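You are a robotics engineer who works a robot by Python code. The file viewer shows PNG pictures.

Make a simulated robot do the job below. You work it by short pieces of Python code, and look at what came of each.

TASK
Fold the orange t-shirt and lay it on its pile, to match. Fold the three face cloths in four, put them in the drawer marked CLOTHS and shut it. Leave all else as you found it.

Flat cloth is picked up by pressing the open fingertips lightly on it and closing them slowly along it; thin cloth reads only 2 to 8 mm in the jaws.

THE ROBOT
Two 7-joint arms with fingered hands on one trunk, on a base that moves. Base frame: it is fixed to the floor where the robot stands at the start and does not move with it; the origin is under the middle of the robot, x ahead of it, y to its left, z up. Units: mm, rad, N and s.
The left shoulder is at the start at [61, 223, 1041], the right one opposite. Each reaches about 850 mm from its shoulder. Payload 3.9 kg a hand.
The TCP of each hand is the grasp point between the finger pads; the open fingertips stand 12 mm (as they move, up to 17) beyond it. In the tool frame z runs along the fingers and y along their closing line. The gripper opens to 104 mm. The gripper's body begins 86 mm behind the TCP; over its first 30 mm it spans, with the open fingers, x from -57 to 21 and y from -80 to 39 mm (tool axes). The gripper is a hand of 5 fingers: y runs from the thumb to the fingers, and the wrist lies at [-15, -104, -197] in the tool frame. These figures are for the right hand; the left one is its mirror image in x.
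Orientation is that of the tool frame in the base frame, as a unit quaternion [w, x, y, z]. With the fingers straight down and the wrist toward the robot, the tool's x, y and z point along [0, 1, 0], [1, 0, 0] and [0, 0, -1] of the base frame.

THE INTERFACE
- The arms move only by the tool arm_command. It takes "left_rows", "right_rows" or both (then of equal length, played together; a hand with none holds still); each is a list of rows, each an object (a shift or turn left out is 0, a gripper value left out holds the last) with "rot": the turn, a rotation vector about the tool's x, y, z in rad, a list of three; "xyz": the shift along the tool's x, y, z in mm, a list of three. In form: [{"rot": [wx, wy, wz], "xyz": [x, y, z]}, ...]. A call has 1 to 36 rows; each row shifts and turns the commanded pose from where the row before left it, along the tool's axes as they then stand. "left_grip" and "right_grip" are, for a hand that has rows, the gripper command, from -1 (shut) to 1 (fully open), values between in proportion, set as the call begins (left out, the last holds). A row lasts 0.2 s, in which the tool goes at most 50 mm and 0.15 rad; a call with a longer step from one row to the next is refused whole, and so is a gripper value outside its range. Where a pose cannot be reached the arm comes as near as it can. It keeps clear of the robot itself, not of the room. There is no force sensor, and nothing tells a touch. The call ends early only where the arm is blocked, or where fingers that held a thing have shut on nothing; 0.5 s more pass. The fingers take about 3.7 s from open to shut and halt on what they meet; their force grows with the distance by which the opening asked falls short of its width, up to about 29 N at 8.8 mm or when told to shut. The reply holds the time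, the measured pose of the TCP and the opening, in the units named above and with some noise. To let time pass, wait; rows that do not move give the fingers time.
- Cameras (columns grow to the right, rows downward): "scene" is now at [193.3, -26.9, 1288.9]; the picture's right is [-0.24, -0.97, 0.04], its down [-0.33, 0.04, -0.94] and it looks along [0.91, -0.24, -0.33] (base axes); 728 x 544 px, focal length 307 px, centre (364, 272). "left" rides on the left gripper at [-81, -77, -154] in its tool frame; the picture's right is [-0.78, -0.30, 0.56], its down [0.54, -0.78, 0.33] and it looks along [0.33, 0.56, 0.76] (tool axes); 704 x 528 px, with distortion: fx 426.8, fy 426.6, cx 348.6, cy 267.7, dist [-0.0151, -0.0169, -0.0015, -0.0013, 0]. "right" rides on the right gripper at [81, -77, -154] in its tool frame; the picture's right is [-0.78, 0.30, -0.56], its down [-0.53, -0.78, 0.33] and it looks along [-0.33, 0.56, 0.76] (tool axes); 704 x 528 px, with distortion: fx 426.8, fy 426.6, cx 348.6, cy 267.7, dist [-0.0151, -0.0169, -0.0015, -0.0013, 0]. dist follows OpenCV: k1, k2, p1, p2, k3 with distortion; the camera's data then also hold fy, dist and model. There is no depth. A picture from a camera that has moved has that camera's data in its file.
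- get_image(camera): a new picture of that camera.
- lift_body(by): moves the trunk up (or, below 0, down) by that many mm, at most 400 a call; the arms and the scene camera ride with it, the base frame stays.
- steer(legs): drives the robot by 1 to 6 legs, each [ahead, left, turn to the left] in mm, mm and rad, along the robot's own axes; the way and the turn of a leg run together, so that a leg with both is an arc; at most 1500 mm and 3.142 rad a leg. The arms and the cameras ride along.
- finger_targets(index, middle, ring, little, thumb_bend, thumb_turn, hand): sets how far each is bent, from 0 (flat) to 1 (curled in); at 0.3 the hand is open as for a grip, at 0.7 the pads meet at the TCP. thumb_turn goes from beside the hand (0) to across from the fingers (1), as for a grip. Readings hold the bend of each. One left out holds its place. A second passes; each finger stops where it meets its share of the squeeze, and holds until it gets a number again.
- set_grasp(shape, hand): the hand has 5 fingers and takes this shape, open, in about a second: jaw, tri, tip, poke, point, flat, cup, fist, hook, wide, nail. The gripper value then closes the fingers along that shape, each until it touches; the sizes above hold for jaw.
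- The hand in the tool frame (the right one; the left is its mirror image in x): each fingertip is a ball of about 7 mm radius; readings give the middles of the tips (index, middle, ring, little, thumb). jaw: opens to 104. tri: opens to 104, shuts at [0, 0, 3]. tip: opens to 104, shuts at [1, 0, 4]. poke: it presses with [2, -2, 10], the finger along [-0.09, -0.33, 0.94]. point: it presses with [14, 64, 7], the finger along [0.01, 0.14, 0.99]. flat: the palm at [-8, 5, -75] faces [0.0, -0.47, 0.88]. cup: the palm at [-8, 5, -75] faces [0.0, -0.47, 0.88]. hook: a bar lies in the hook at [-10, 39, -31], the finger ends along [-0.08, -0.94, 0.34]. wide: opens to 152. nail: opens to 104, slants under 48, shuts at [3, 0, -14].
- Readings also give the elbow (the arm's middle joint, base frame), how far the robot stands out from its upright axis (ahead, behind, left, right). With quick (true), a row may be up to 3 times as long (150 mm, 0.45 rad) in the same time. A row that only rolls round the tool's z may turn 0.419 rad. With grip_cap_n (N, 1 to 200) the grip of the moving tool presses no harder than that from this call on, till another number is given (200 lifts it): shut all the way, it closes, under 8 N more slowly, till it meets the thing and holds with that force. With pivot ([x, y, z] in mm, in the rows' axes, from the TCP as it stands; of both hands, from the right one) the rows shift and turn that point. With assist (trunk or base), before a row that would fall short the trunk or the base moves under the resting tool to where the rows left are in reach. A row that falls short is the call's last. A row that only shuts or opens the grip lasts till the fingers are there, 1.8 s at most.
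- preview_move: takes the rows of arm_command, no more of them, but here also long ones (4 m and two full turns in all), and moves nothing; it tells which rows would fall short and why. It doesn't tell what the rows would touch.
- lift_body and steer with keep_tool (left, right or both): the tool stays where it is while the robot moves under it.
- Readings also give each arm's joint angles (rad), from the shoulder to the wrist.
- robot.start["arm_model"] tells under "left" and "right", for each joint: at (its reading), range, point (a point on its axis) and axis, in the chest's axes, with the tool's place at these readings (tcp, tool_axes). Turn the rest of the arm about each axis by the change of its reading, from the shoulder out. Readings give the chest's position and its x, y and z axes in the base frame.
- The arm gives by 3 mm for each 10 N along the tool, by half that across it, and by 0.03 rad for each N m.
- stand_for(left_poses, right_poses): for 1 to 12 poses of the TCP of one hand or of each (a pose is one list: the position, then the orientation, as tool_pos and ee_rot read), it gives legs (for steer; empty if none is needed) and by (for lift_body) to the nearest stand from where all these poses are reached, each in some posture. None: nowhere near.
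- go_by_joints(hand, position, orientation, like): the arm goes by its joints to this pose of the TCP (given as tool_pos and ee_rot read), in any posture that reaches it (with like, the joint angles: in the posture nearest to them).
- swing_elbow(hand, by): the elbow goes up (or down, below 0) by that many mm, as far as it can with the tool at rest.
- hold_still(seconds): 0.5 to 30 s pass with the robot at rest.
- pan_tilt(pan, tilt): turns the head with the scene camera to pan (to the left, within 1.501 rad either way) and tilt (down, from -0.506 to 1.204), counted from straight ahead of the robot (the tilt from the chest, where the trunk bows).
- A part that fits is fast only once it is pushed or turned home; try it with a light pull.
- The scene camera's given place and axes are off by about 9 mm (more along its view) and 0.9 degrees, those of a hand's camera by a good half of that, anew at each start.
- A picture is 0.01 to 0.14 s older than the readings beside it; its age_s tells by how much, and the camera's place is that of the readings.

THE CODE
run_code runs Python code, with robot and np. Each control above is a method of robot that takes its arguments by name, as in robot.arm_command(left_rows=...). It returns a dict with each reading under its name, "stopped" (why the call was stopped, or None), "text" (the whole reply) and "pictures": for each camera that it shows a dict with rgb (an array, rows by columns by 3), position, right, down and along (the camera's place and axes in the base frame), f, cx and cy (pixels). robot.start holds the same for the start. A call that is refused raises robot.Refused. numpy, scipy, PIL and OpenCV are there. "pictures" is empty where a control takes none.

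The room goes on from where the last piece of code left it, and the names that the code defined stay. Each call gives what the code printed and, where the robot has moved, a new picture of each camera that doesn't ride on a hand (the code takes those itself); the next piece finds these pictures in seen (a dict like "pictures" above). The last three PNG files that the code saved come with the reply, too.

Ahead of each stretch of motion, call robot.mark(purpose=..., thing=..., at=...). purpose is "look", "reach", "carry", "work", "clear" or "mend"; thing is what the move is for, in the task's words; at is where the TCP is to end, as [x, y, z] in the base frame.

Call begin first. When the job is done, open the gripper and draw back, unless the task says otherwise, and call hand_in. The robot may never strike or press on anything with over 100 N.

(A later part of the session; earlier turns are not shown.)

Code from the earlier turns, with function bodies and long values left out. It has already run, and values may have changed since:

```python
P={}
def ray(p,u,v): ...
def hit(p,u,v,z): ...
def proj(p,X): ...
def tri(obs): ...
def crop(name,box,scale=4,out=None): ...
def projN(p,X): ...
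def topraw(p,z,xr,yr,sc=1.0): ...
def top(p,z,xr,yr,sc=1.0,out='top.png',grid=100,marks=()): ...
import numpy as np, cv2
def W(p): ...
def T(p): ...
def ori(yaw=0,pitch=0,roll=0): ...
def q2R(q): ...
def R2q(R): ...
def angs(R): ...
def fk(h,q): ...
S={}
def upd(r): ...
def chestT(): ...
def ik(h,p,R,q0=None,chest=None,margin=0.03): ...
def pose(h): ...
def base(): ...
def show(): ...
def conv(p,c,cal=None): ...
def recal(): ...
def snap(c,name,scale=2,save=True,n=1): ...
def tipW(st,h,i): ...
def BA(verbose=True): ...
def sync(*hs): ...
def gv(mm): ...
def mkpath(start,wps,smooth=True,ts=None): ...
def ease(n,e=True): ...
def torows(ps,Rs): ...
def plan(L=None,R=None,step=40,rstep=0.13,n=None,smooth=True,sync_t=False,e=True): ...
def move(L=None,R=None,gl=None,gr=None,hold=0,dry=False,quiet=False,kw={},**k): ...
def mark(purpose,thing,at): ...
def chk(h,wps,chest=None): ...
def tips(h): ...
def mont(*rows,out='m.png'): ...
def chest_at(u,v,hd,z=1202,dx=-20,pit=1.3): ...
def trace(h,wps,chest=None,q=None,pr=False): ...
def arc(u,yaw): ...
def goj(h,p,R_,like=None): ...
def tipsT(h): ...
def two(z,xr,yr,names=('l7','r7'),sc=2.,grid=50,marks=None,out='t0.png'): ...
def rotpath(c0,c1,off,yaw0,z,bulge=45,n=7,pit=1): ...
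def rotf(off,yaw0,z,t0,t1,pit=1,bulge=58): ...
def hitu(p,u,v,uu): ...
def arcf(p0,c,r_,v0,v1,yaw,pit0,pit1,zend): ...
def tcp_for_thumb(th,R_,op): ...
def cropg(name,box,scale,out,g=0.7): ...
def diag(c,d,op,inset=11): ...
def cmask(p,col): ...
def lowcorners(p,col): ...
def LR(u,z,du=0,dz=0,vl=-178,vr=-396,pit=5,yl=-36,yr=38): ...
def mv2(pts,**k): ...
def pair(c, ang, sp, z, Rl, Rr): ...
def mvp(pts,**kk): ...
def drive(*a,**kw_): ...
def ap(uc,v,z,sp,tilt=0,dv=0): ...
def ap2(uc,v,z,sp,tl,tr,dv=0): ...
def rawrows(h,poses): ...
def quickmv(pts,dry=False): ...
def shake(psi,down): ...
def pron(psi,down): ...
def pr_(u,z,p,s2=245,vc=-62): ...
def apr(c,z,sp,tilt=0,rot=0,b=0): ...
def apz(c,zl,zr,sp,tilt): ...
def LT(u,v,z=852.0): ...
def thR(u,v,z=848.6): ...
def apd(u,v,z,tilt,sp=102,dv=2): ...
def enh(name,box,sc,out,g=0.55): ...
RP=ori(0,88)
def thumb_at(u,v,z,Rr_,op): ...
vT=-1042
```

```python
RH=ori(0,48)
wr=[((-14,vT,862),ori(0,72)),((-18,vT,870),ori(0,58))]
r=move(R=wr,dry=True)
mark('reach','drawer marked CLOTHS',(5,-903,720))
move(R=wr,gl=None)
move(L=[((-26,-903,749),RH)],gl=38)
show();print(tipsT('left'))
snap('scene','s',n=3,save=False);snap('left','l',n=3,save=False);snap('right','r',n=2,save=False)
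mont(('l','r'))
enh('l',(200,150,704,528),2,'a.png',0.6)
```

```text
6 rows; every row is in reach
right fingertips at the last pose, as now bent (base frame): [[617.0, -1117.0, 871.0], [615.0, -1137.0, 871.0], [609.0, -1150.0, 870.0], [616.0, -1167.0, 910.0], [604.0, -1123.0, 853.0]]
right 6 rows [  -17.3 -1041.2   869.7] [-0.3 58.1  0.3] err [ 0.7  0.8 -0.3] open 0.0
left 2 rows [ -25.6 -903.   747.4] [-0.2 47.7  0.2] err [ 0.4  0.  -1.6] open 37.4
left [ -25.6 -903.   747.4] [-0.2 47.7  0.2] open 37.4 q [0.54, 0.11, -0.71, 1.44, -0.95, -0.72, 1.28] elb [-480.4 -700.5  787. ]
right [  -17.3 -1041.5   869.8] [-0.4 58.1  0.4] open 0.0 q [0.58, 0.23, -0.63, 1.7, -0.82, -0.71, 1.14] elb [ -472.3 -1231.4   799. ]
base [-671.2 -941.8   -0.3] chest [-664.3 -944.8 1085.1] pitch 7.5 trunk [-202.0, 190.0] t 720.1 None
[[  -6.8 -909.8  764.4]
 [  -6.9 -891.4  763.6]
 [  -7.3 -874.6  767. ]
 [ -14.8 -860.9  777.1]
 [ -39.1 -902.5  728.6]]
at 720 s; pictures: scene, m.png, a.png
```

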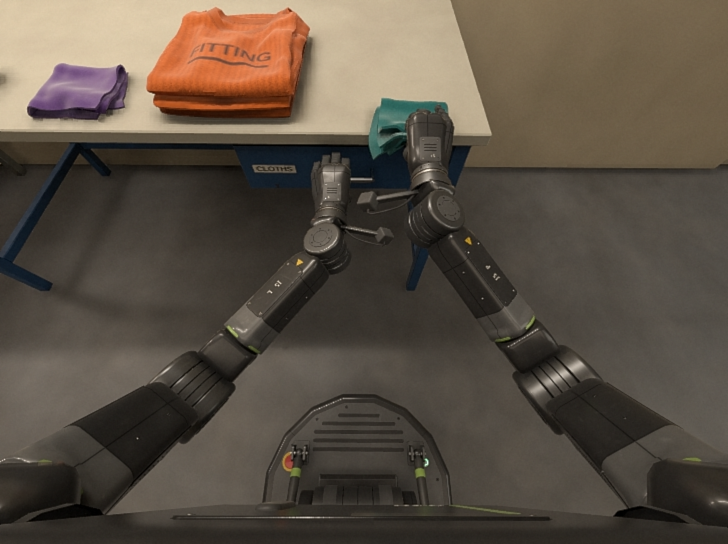

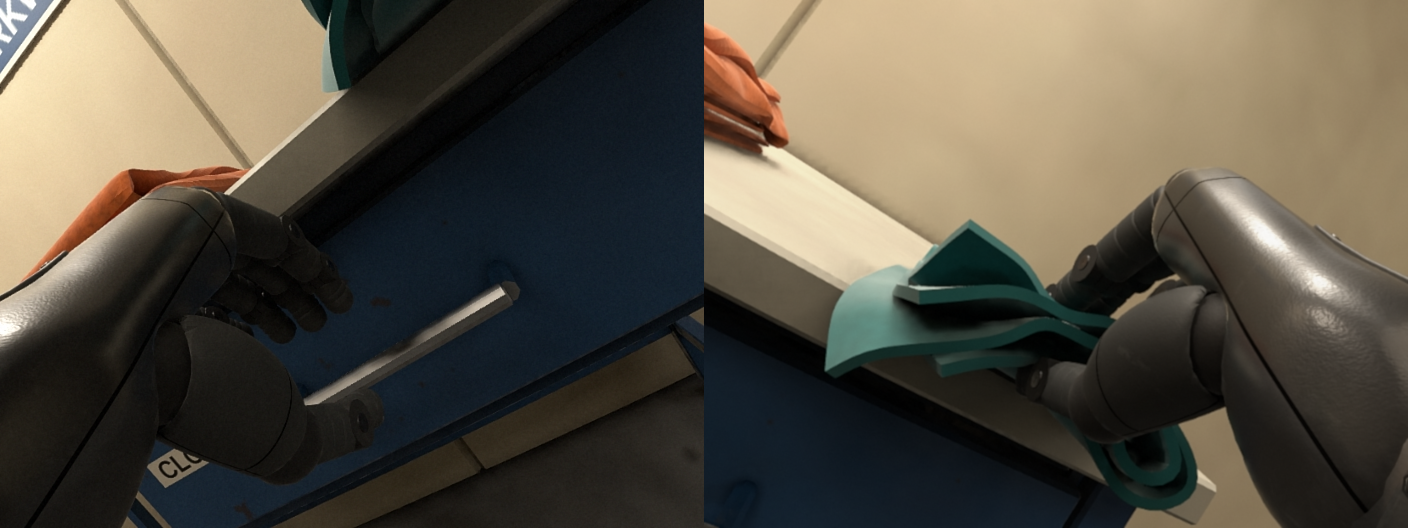

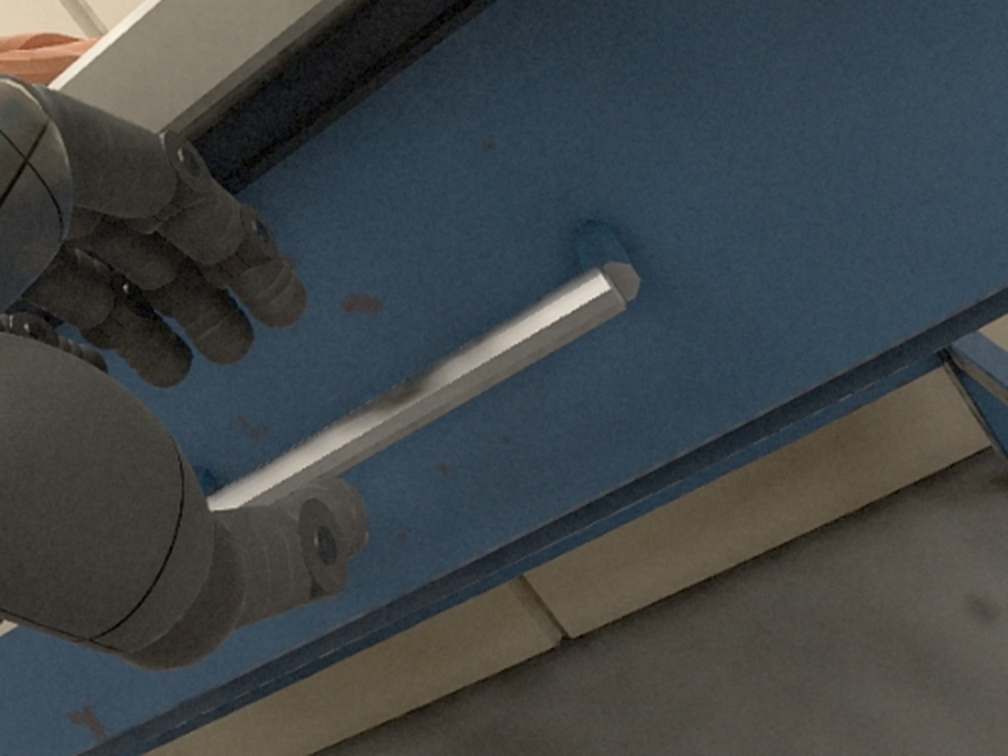

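```python
print(tri([(P['l'],506,292.5),(P['l0'],549,263),(P['s'],373,179.7)]))
print(tri([(P['l'],506,292.5),(P['s'],373,179.7)]))
print('spot',tri([(P['l'],380,301.5),(P['l0'],433,277)]))
print('root',tri([(P['l'],497,270),(P['r'],741-704,492)]))
for u in (0,4,8): print([np.round(hitu(P['l'],x,y,u),1) for x,y in ((506,292.5),(400,350))])
```

```text
(array([   7.5, -972.3,  720. ]), [1.6106426872812272, 1.4504814814574047, 2.3781528625511004])
(array([   4.9, -972.8,  722.3]), [1.7477042084797711, 1.7477042084797139])
spot (array([  34.8, -909.7,  742.8]), [0.5481073173460439, 0.5481073173462008])
root (array([  31.2, -971. ,  724.6]), [0.9437993906486106, 0.943799390648607])
[array([   0. , -971.5,  723.7]), array([   0. , -914.9,  725.6])]
[array([   4. , -971.2,  722.2]), array([   4. , -913.4,  724.2])]
[array([   8. , -970.9,  720.7]), array([   8. , -911.9,  722.7])]
at 720 s; pictures: none, as the robot has not moved
```

```python
move(L=[((4,-903,723.5),RH)],step=20)
move(L=[((4,-903,723.5),RH)],gl=0,n=1,e=False,hold=5)
show();print(tipsT('left'))
mark('work','drawer marked CLOTHS',(-316,-903,723))
move(L=[((-30,-903,723.5),RH)],step=10)
print(tipsT('left'))
snap('scene','s',n=3,save=False);snap('left','l',n=3,save=False);snap('right','r',n=2,save=False)
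mont(('l','r'))
```

```text
left 2 rows [   4.6 -902.2  721.1] [-0.4 47.7  0.3] err [ 0.6  0.8 -2.4] open 37.2
left 6 rows [   5.7 -902.1  721.4] [-1.1 47.7  1.2] err [ 1.7  0.9 -2.1] open 0.0
left [   5.7 -902.1  721.4] [-1.1 47.7  1.2] open 0.0 q [0.6, 0.06, -0.69, 1.23, -1.07, -0.62, 1.43] elb [-461.5 -715.3  796. ]
right [  -17.2 -1041.6   869.5] [-0.6 58.1  0.4] open 0.0 q [0.58, 0.23, -0.63, 1.7, -0.82, -0.71, 1.14] elb [ -472.3 -1231.4   799. ]
base [-671.2 -941.8   -0.3] chest [-663.9 -944.6 1085.2] pitch 7.5 trunk [-202.0, 190.0] t 724.1 None
[[  12.2 -908.1  721.2]
 [  10.3 -890.6  721.3]
 [  10.5 -873.9  726.7]
 [  -0.3 -859.4  732.3]
 [  -0.2 -902.3  712.1]]
left 5 rows [ -27.8 -902.5  721.5] [-0.8 47.7  0.8] err [ 2.2  0.5 -2. ] open 0.0
[[ -21.3 -908.6  721.3]
 [ -22.1 -889.9  720.9]
 [ -23.1 -874.3  726.7]
 [ -33.8 -859.8  732.3]
 [ -33.7 -902.8  712.2]]
at 725 s; pictures: scene, m.png
```

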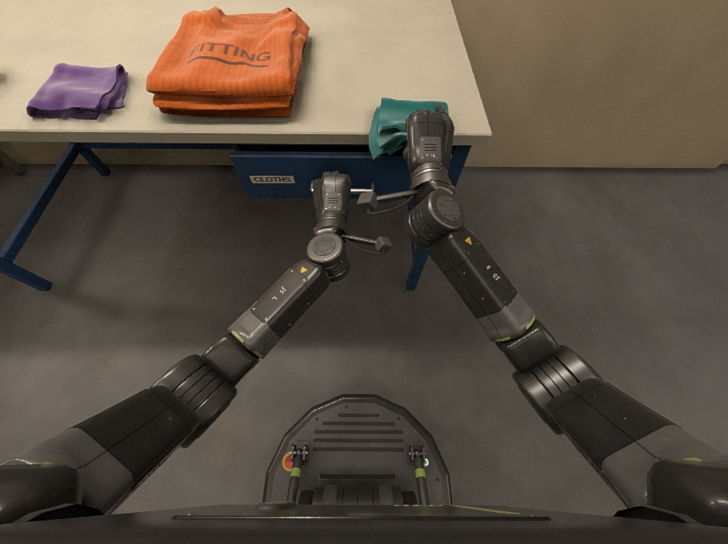

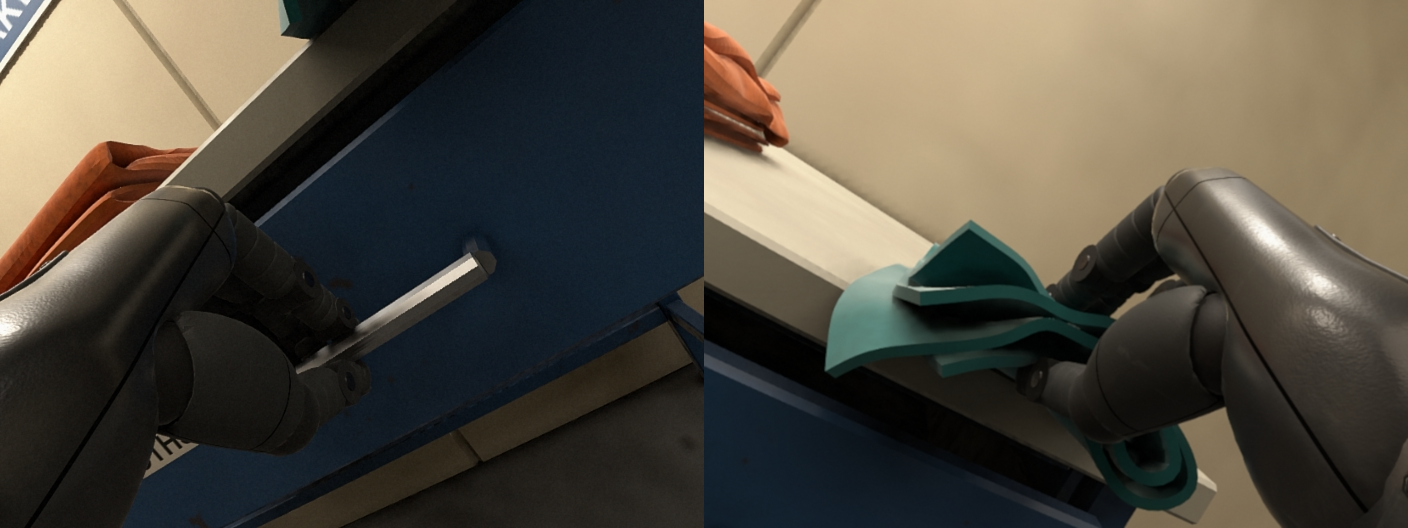

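```python
move(L=[((-225,-903,723.5),ori(0,46))],step=25)
print(tipsT('left'))
snap('scene','s',n=3);snap('left','l',n=3,save=False);snap('right','r',n=2,save=False)
mont(('l','r'))
```

```text
left 9 rows [-223.9 -904.3  721.4] [-0.6 46.   0.9] err [ 1.1 -1.3 -2.1] open 0.0
[[-217.6 -910.2  721.1]
 [-218.3 -891.6  720.6]
 [-219.1 -877.8  726.3]
 [-229.4 -860.9  733. ]
 [-230.1 -904.6  712.3]]
at 728 s; pictures: scene, s.png, m.png
```

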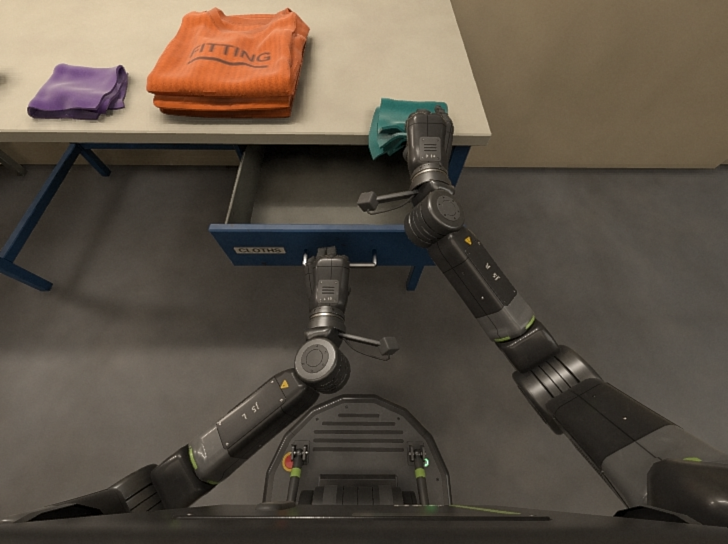

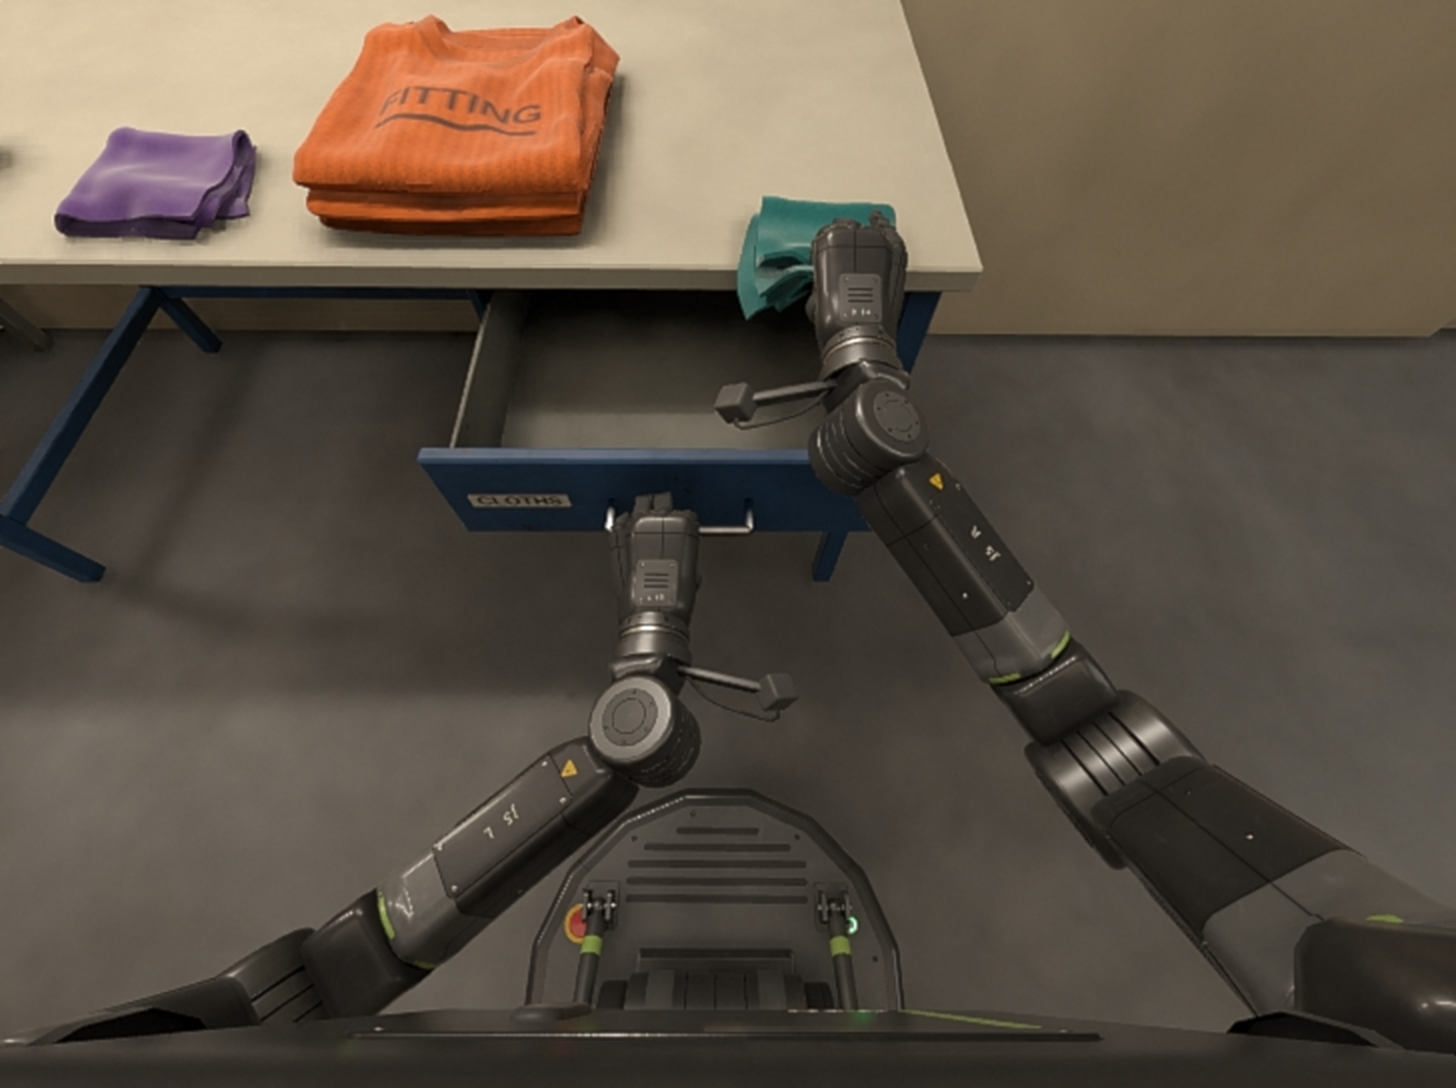

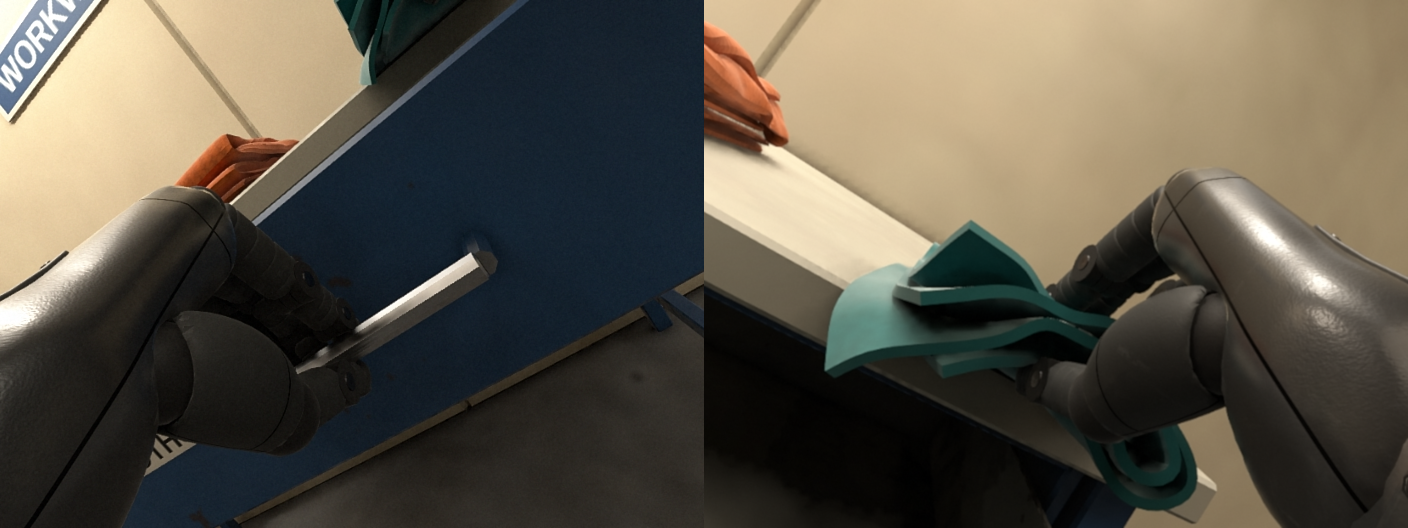

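```python
snap('scene','s',n=10,save=False)
enh('s',(195,130,475,275),5,'a.png',0.45)
print('front top',[np.round(hit(P['s'],x,y,788)) for x,y in ((210,224.5),(209,231),(400,226),(400,232))])
print('wall top',[[np.round(hit(P['s'],x,y,z)) for x,y in ((226,223),(245,147))] for z in (765,775)])
print('floor edge',[[np.round(hit(P['s'],x,y,z)) for x,y in ((250.5,223),(262,160))] for z in (662,670)])
```

```text
front top [array([-180., -661.,  788.]), array([-195., -663.,  788.]), array([ -179., -1021.,   788.]), array([ -193., -1020.,   788.])]
wall top [[array([-158., -678.,  765.]), array([  61., -676.,  765.])], [array([-166., -683.,  775.]), array([  49., -681.,  775.])]]
floor edge [[array([ -80., -681.,  662.]), array([ 134., -676.,  662.])], [array([ -86., -685.,  670.]), array([ 125., -679.,  670.])]]
at 728 s; pictures: a.png
```

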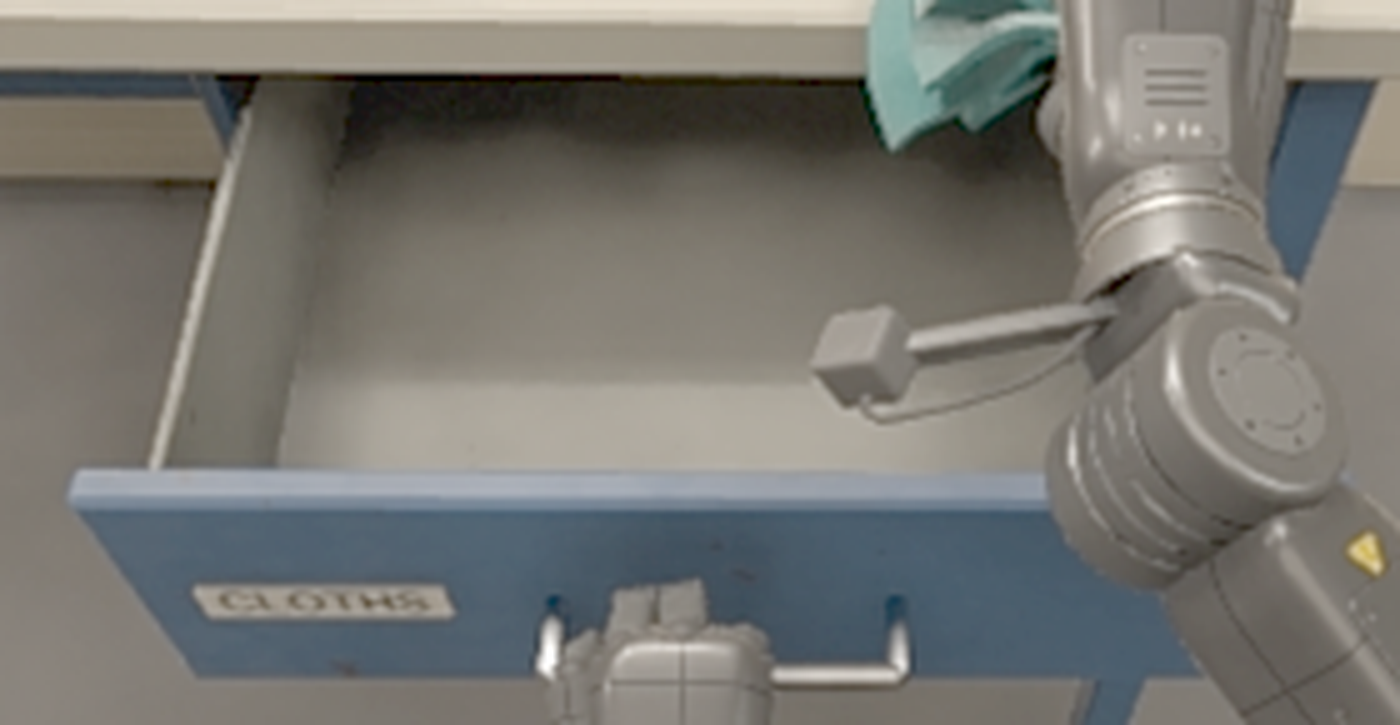

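```python
r=move(L=[((-335,-905,723.5),ori(0,43))],dry=True)
for u,p in ((-285,45),(-310,44),(-332,43)):
    move(L=[((u,-905,723.5),ori(0,p))],step=12)
    e=pose('left')[0][0]-u
    if e>4 or S['stopped']: print('stop',e,S['stopped']); break
print(tipsT('left'));show()
snap('scene','s',n=3)
```

```text
3 rows; every row is in reach
left fingertips at the last pose, as now bent (base frame): [[318.0, -957.0, 722.0], [319.0, -938.0, 722.0], [321.0, -924.0, 728.0], [312.0, -907.0, 735.0], [306.0, -949.0, 714.0]]
left 7 rows [-283.6 -905.2  721.3] [-0.4 44.9  0.9] err [ 1.4 -0.2 -2.2] open 0.0
left 3 rows [-308.2 -905.6  721.6] [-0.7 44.1  0.6] err [ 1.8 -0.6 -1.9] open 0.0
left 2 rows [-330.7 -905.8  721.6] [-0.8 42.9  0.9] err [ 1.3 -0.8 -1.9] open 0.0
[[-324.7 -911.7  721.5]
 [-325.1 -893.1  720.5]
 [-326.7 -877.6  725.8]
 [-336.6 -862.9  732.8]
 [-337.4 -905.1  710.6]]
left [-330.7 -905.8  721.6] [-0.8 42.9  0.9] open 0.0 q [-0.16, 0.32, -0.97, 2.13, -1.35, -1.04, 1.29] elb [-703.  -634.9  774. ]
right [  -17.6 -1041.6   869.9] [-0.4 58.1  0.4] open 0.0 q [0.58, 0.23, -0.63, 1.7, -0.82, -0.71, 1.14] elb [ -471.3 -1231.3   799. ]
base [-671.2 -941.8   -0.3] chest [-665.3 -944.8 1084.9] pitch 7.5 trunk [-202.0, 190.0] t 731.2 None
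at 731 s; pictures: scene, s.png
```

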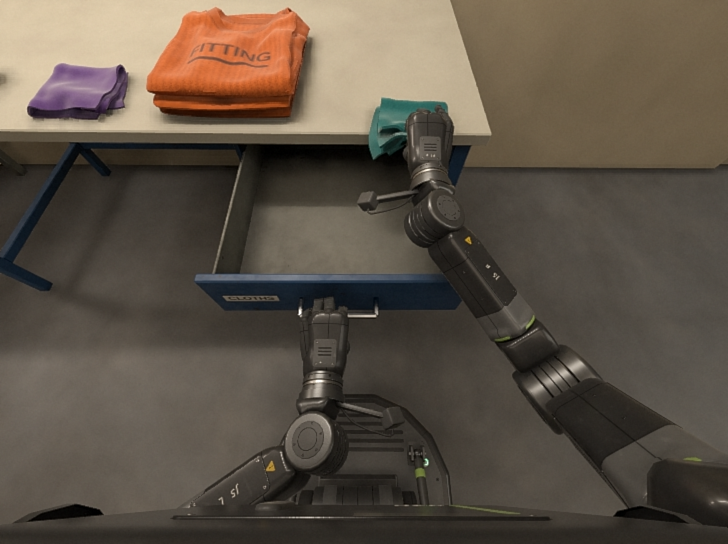

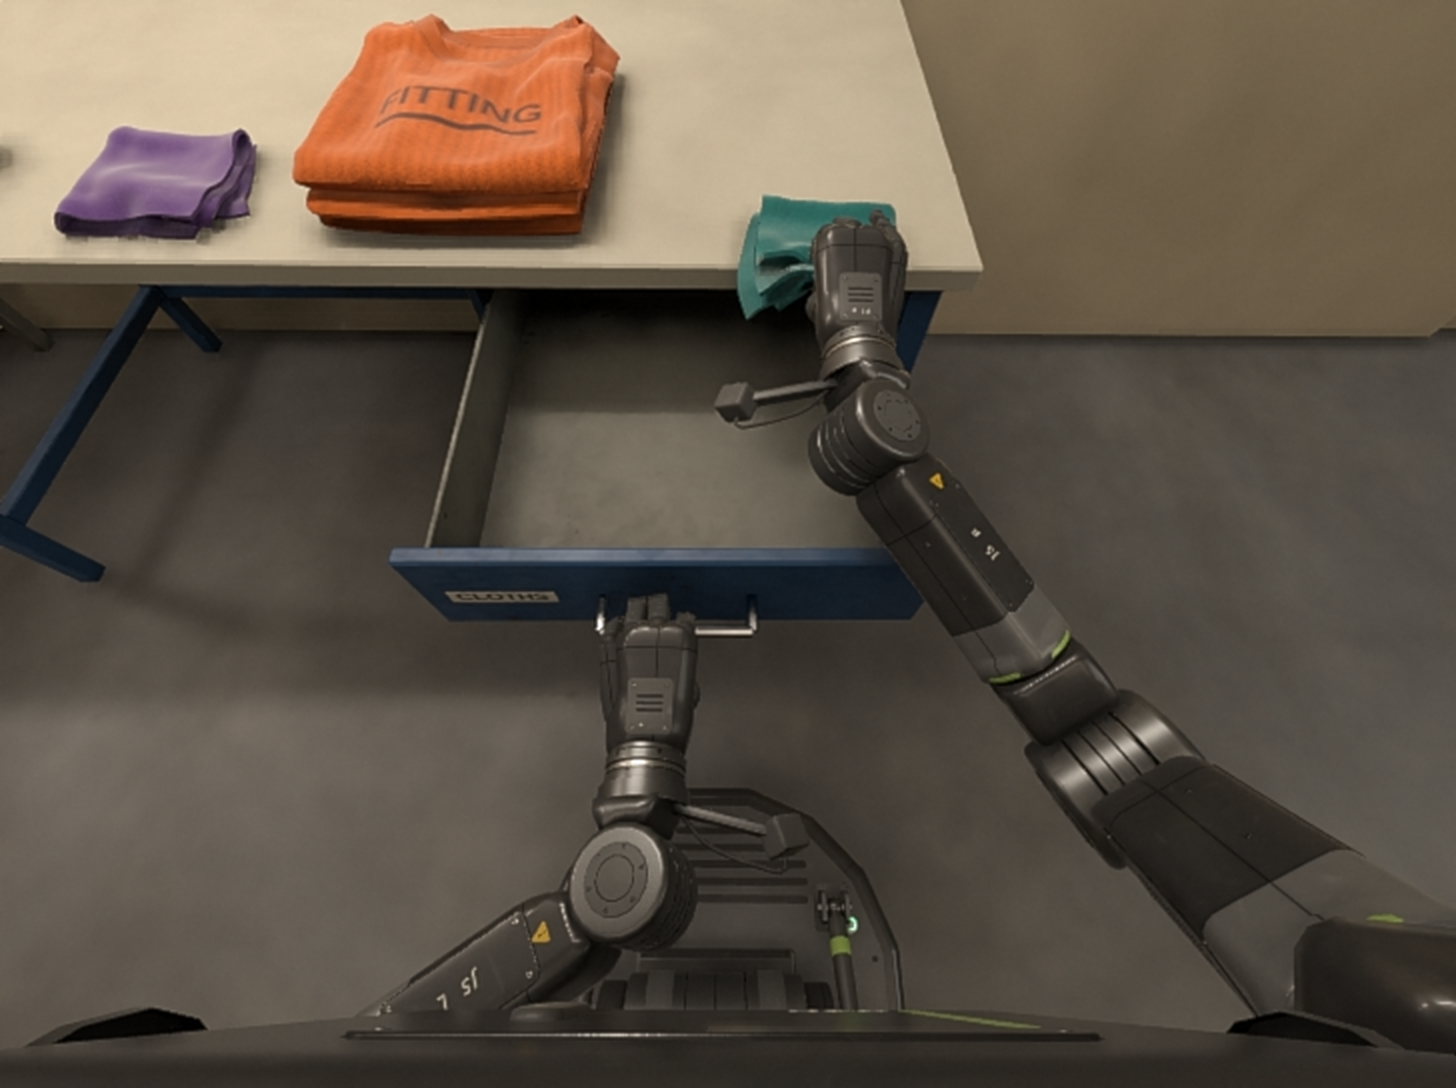

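```python
wl=[((-345,-903,752),ori(0,42)),((-345,-860,830),ori(-10,42)),((-250,-740,900),ori(-30,42))]
r=move(L=wl,dry=True)
mark('clear','drawer marked CLOTHS',wl[-1][0])
move(L=[((-332,-905,724),ori(0,43))],gl=40,n=1,e=False,hold=3)
mark('carry','teal face cloth',(-92,-1025,876))
move(L=wl,R=[((-40,-1038,872),ori(0,58)),((-66,-1032,874),ori(0,60)),((-92,-1025,876),ori(0,62))],step=30)
show()
snap('scene','s',n=3,save=False);snap('left','l',n=3,save=False);snap('right','r',n=2,save=False)
mont(('l','r'))
crop('s',(340,90,500,250),6,'a.png')
```

```text
10 rows; left hand would fall short: row 4, 5, 6, 7, 8, 9, 10 (row 4: the arm would meet the robot's body; short by 18.0 mm and 0.035 rad; another posture of the arm reaches the last pose; with assist the robot looks for a place from which the rows are in reach)
left fingertips at the last pose, as now bent (base frame): [[418.0, -804.0, 899.0], [429.0, -788.0, 898.0], [437.0, -776.0, 903.0], [438.0, -758.0, 910.0], [412.0, -791.0, 889.0]]
left 4 rows [-332.9 -905.3  723.8] [ 0. 43.  0.] err [-0.9 -0.3 -0.2] open 40.9
left 14 rows [-344.5 -878.3  807.4] [-6.6 41.7 -0.1] err [ -94.5 -138.3  -92.6] open 41.5
right 14 rows [  -42.3 -1036.2   871.9] [-0.4 58.2  0.4] err [ 49.7 -11.2  -4.1] open 0.0
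left [-344.5 -878.3  807.4] [-6.6 41.7 -0.1] open 41.5 q [-0.16, 0.44, -0.95, 2.49, -1.07, -1.08, 0.98] elb [-698.9 -594.1  787. ]
right [  -42.3 -1036.2   871.9] [-0.4 58.2  0.4] open 0.0 q [0.53, 0.24, -0.64, 1.78, -0.83, -0.76, 1.11] elb [ -487.  -1234.2   792. ]
base [-671.2 -941.8   -0.3] chest [-666.1 -944.  1085. ] pitch 7.4 trunk [-202.0, 190.0] t 735.3 None
at 735 s; pictures: scene, m.png, a.png
```

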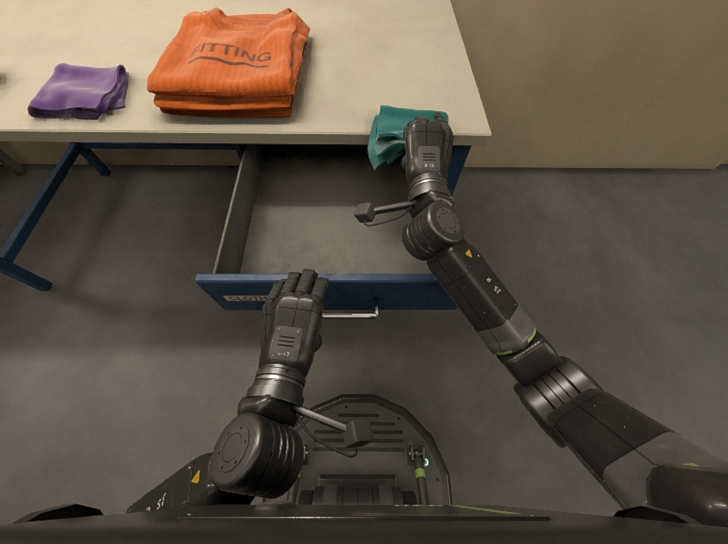

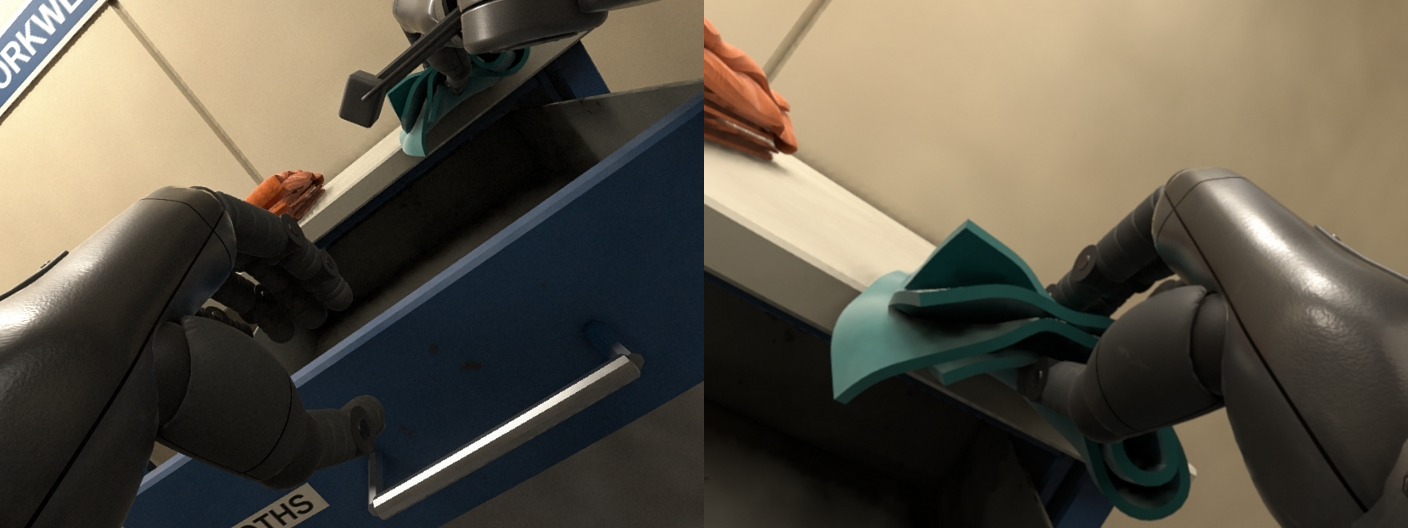

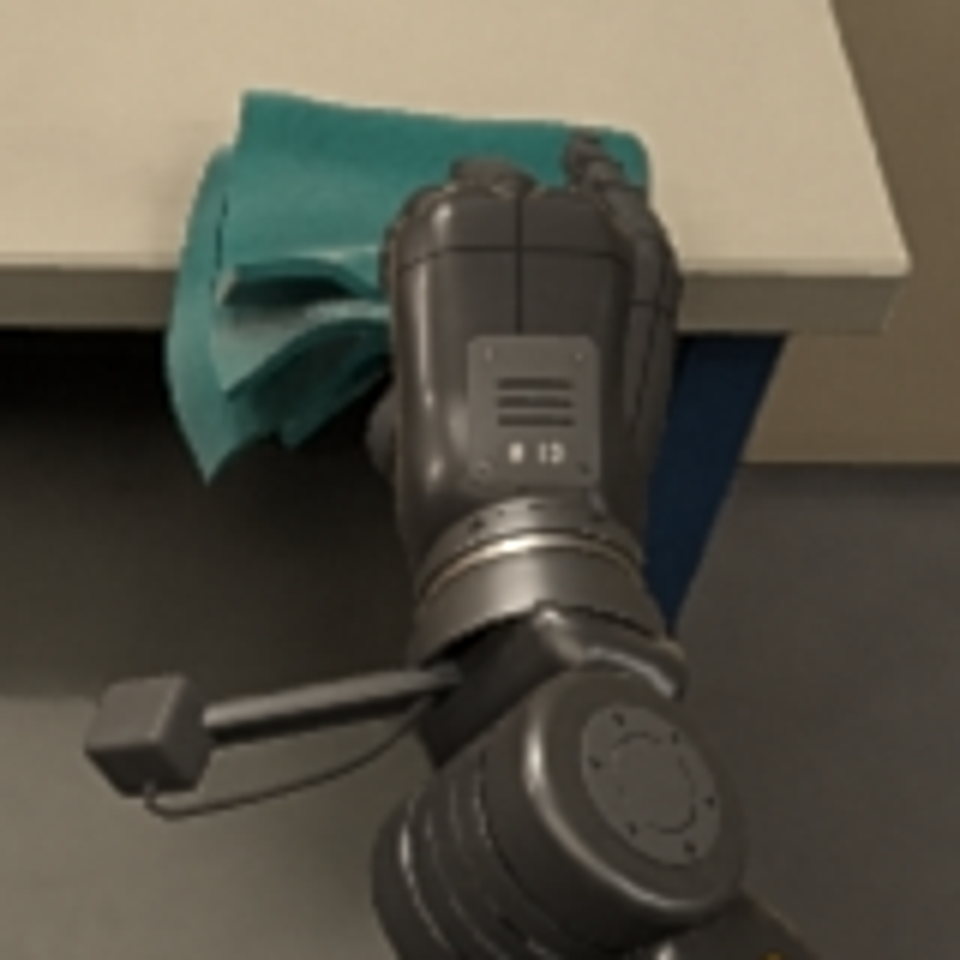

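```python
sync()
wl=[((-335,-868,835),ori(-10,30)),((-270,-820,880),ori(-25,30)),((-170,-770,890),ori(-50,30))]
wr=[((-58,-1034,873),ori(0,59)),((-75,-1030,875),ori(0,60)),((-92,-1025,876),ori(0,62))]
r=move(L=wl,R=wr,dry=True)
if 'every row is in reach' in r['text']:
    move(L=wl,R=wr,step=30)
    show()
    snap('scene','s',n=3,save=False);snap('left','l',n=3,save=False);snap('right','r',n=2,save=False)
    mont(('l','r'))
    crop('s',(340,90,500,250),6,'a.png')
```

```text
11 rows; left hand would fall short: row 1, 2, 3, 4, 5, 6, 7, 8, 9, 10, 11 (row 1: joint 4 at its end (1 is at the shoulder); short by 4.0 mm and 0.035 rad; another posture of the arm reaches the last pose; with assist the robot looks for a place from which the rows are in reach)
left fingertips at the last pose, as now bent (base frame): [[500.0, -859.0, 901.0], [515.0, -850.0, 900.0], [528.0, -839.0, 903.0], [538.0, -827.0, 915.0], [479.0, -816.0, 873.0]]
right fingertips at the last pose, as now bent (base frame): [[545.0, -1092.0, 877.0], [543.0, -1109.0, 877.0], [537.0, -1126.0, 876.0], [542.0, -1141.0, 918.0], [534.0, -1097.0, 858.0]]
at 735 s; pictures: scene
```

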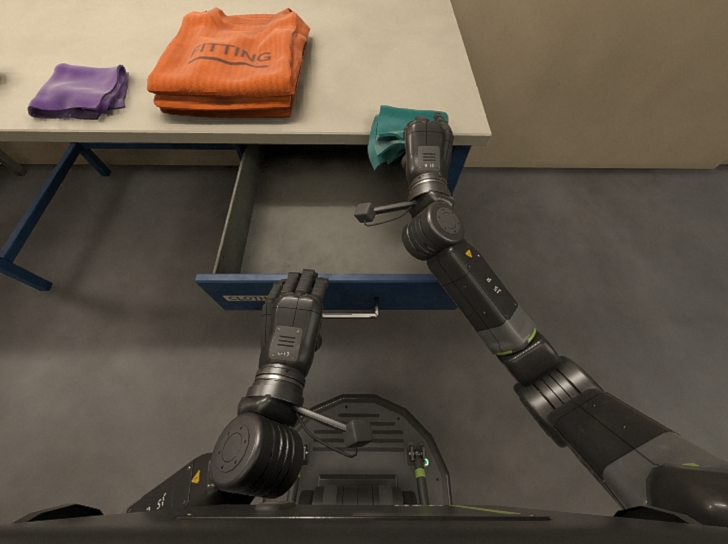

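```python
wl=[((-312,-878,834),ori(-6,44)),((-230,-850,868),ori(-20,44)),((-130,-800,885),ori(-45,40))]
r=move(L=wl,R=wr,dry=True)
if 'every row is in reach' in r['text']:
    move(L=wl,R=wr,step=30)
    show()
    snap('scene','s',n=3,save=False);snap('left','l',n=3,save=False);snap('right','r',n=2,save=False)
    mont(('l','r'))
    crop('s',(340,90,500,250),6,'a.png')
```

```text
9 rows; every row is in reach
left fingertips at the last pose, as now bent (base frame): [[537.0, -891.0, 900.0], [551.0, -881.0, 900.0], [563.0, -868.0, 902.0], [570.0, -854.0, 912.0], [516.0, -854.0, 864.0]]
right fingertips at the last pose, as now bent (base frame): [[545.0, -1092.0, 877.0], [543.0, -1109.0, 877.0], [537.0, -1126.0, 876.0], [542.0, -1141.0, 917.0], [534.0, -1097.0, 858.0]]
left 12 rows [-130.6 -799.7  885. ] [-44.8  40.1  -0.1] err [-0.6  0.3  0. ] open 41.5
right 12 rows [  -92.2 -1026.    875.8] [ 0.8 61.8 -1. ] err [-0.2 -1.  -0.2] open 0.0
left [-130.6 -799.7  885. ] [-44.8  40.1  -0.1] open 41.5 q [1.18, 1.13, -1.3, 1.97, 0.89, -0.13, 0.4] elb [-483.5 -434.9 1006. ]
right [  -92.2 -1026.    875.8] [ 0.8 61.8 -1. ] open 0.0 q [0.4, 0.25, -0.67, 1.93, -0.99, -0.78, 1.15] elb [ -526.1 -1235.9   776. ]
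base [-671.2 -941.8   -0.3] chest [-664.9 -943.  1085. ] pitch 7.5 trunk [-202.0, 190.0] t 739.0 None
at 740 s; pictures: scene, m.png, a.png
```

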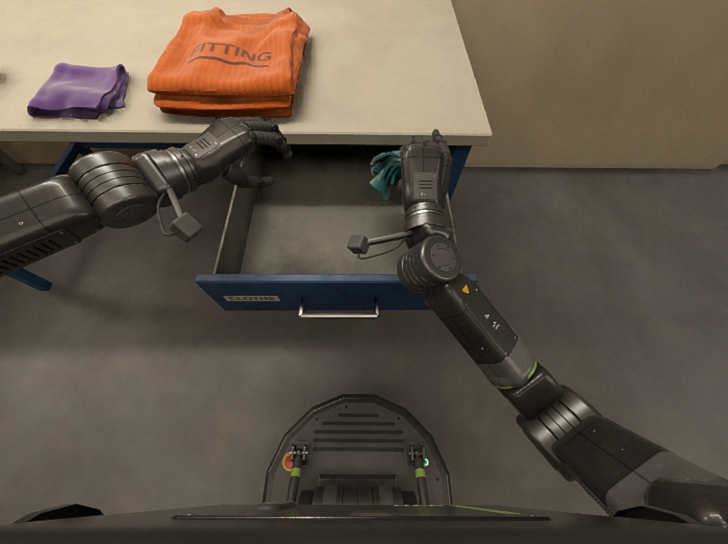

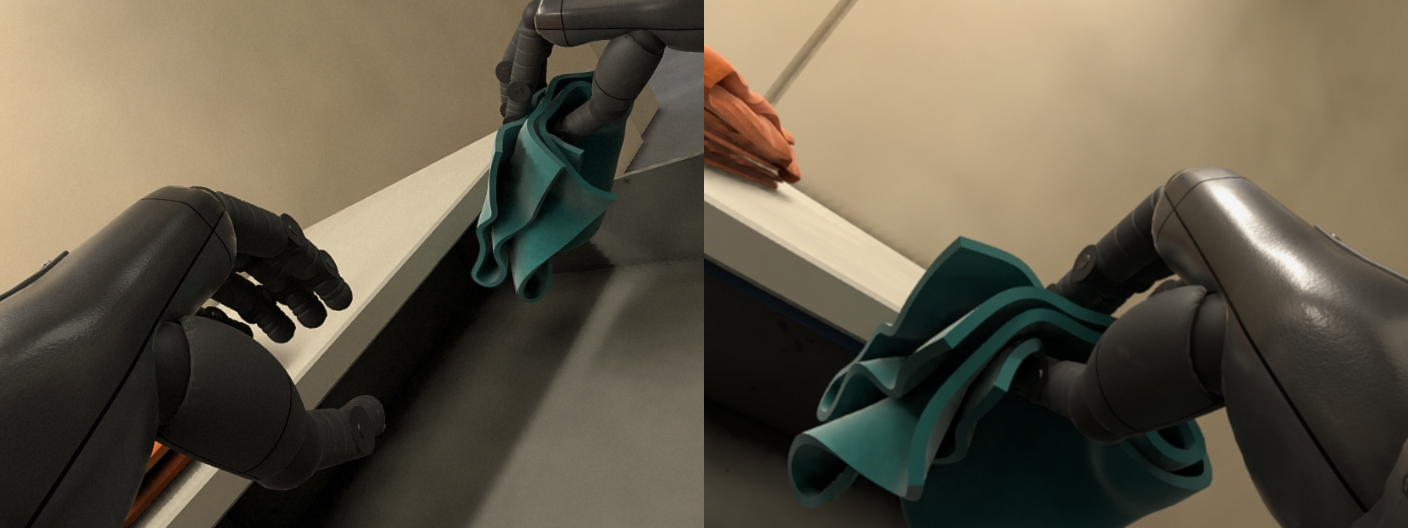

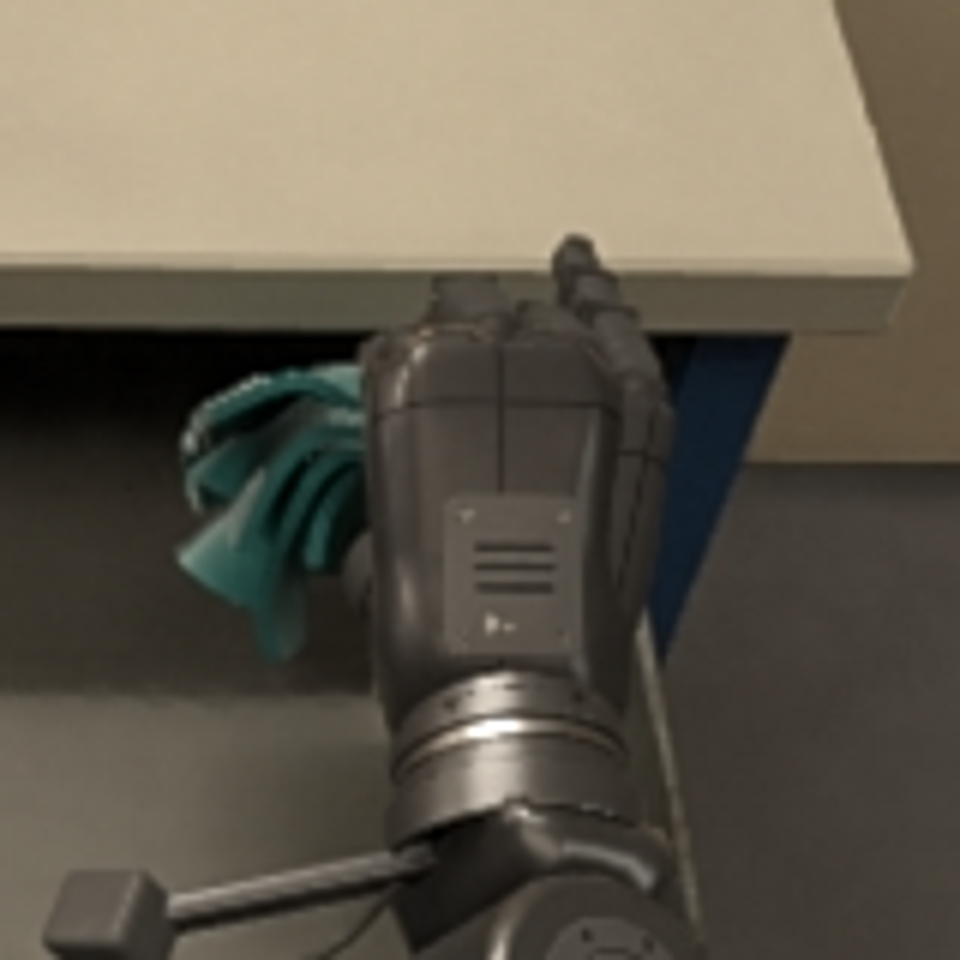

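```python
print('lower tube end',tri([(P['l'],533,290),(P['r'],110,470)]))
print('upper tube end',tri([(P['l'],487,273),(P['r'],125,405)]))
print('2nd corner',tri([(P['l'],614,198),(P['r'],208,496)]),'3rd',tri([(P['l'],562,167),(P['r'],246,338)]),'top',tri([(P['l'],497,128),(P['r'],257,240)]))
print('drawer right wall top',[np.round(hit(P['s'],x,y,772)) for x,y in ((448,195),(455,238))])
print('floor back right corner',[np.round(hit(P['l'],604,265,z)) for z in (662,668,674)])
enh('l',(430,40,704,330),4,'a.png',0.7)
```

```text
lower tube end (array([ -58.5, -976.1,  767.7]), [0.8330099626919484, 0.8330099626916493])
upper tube end (array([ -33.2, -969. ,  790.8]), [3.713680426779598, 3.7136804267795394])
2nd corner (array([-147.3, -990. ,  821.4]), [2.3092889917083808, 2.3092889917082116]) 3rd (array([-137. , -977. ,  859.7]), [0.5004315387648304, 0.5004315387649857]) top (array([-117.4, -968.5,  893.9]), [7.953377214212939, 7.953377214212978])
drawer right wall top [array([  -86., -1128.,   772.]), array([ -195., -1127.,   772.])]
floor back right corner [array([   -3., -1139.,   662.]), array([   -9., -1131.,   668.]), array([  -15., -1123.,   674.])]
at 740 s; pictures: a.png
```

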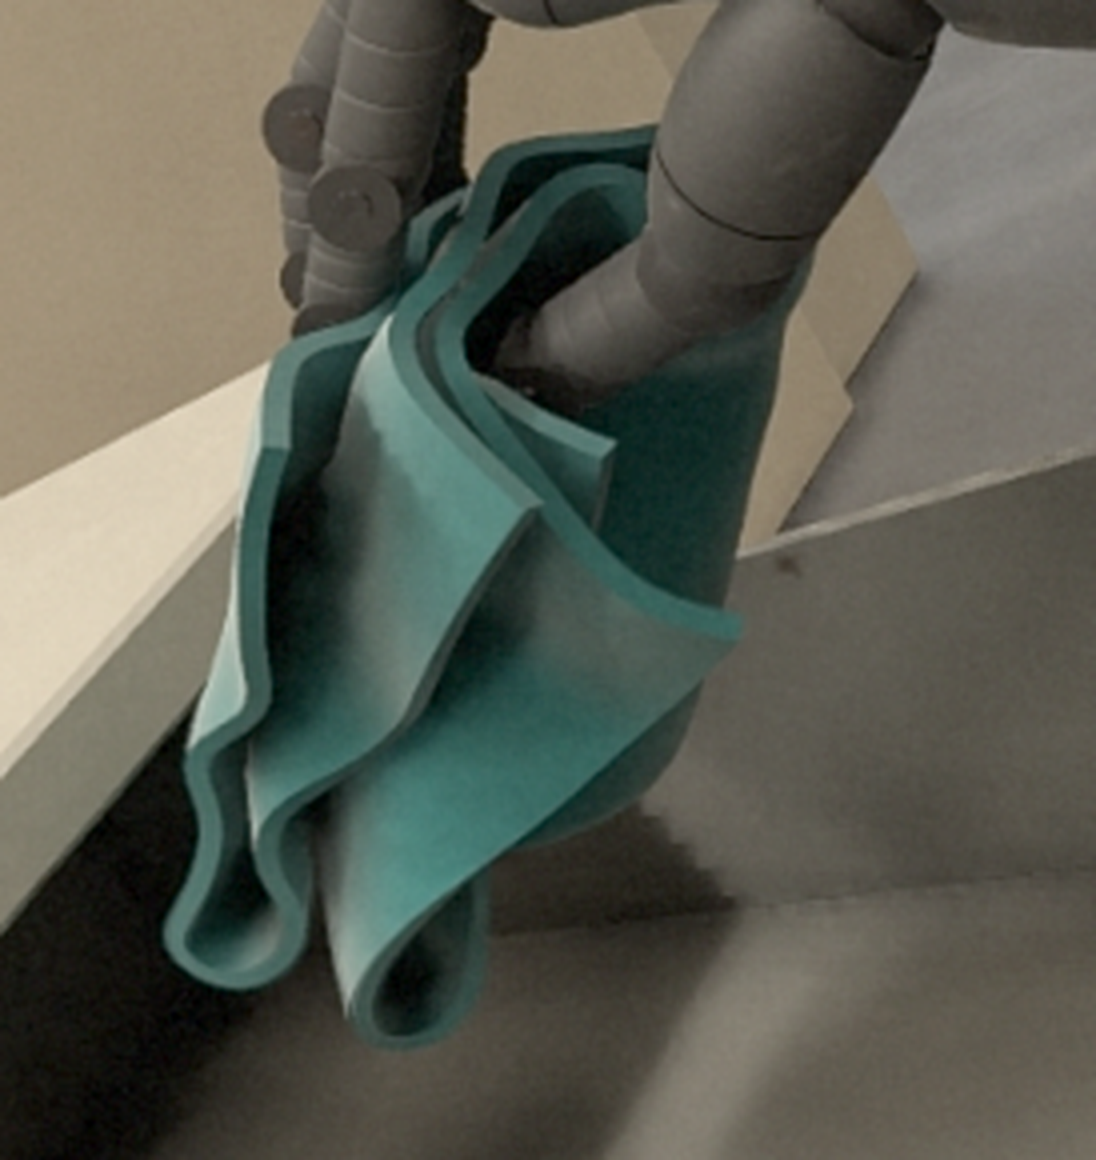

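```python
vT=-1014
w=[((-62,vT-4,835),ori(0,52)),((-52,vT,792),ori(0,45)),((-80,vT,772),ori(0,40)),((-112,vT,752),ori(0,33)),((-138,vT,728),ori(0,25)),((-152,vT,708),ori(0,18))]
r=move(R=w,dry=True)
if 'every row is in reach' in r['text']:
    mark('carry','teal face cloth',w[-1][0])
    move(R=w[:4],step=20)
    show()
    snap('scene','s',n=3,save=False);snap('left','l',n=3,save=False);snap('right','r',n=2,save=False)
    mont(('l','r'))
    enh('l',(430,180,704,480),4,'a.png',0.7)
```

```text
8 rows; every row is in reach
right fingertips at the last pose, as now bent (base frame): [[487.0, -1075.0, 705.0], [485.0, -1092.0, 704.0], [479.0, -1108.0, 707.0], [511.0, -1127.0, 732.0], [466.0, -1078.0, 698.0]]
right 12 rows [ -111.1 -1015.3   751.5] [-0.  33.2 -0.2] err [ 0.9 -1.3 -0.5] open 0.0
left [-130.4 -799.5  885. ] [-44.8  40.1  -0.1] open 41.5 q [1.18, 1.13, -1.3, 1.97, 0.89, -0.13, 0.4] elb [-483.5 -434.9 1006. ]
right [ -111.1 -1015.3   751.5] [-0.  33.2 -0.2] open 0.0 q [0.44, 0.25, -0.73, 1.85, -0.5, -1.04, 0.92] elb [ -515.  -1236.6   780. ]
base [-671.2 -941.8   -0.3] chest [-664.7 -942.9 1084.9] pitch 7.5 trunk [-202.0, 190.0] t 743.0 None
at 743 s; pictures: scene, m.png, a.png
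```

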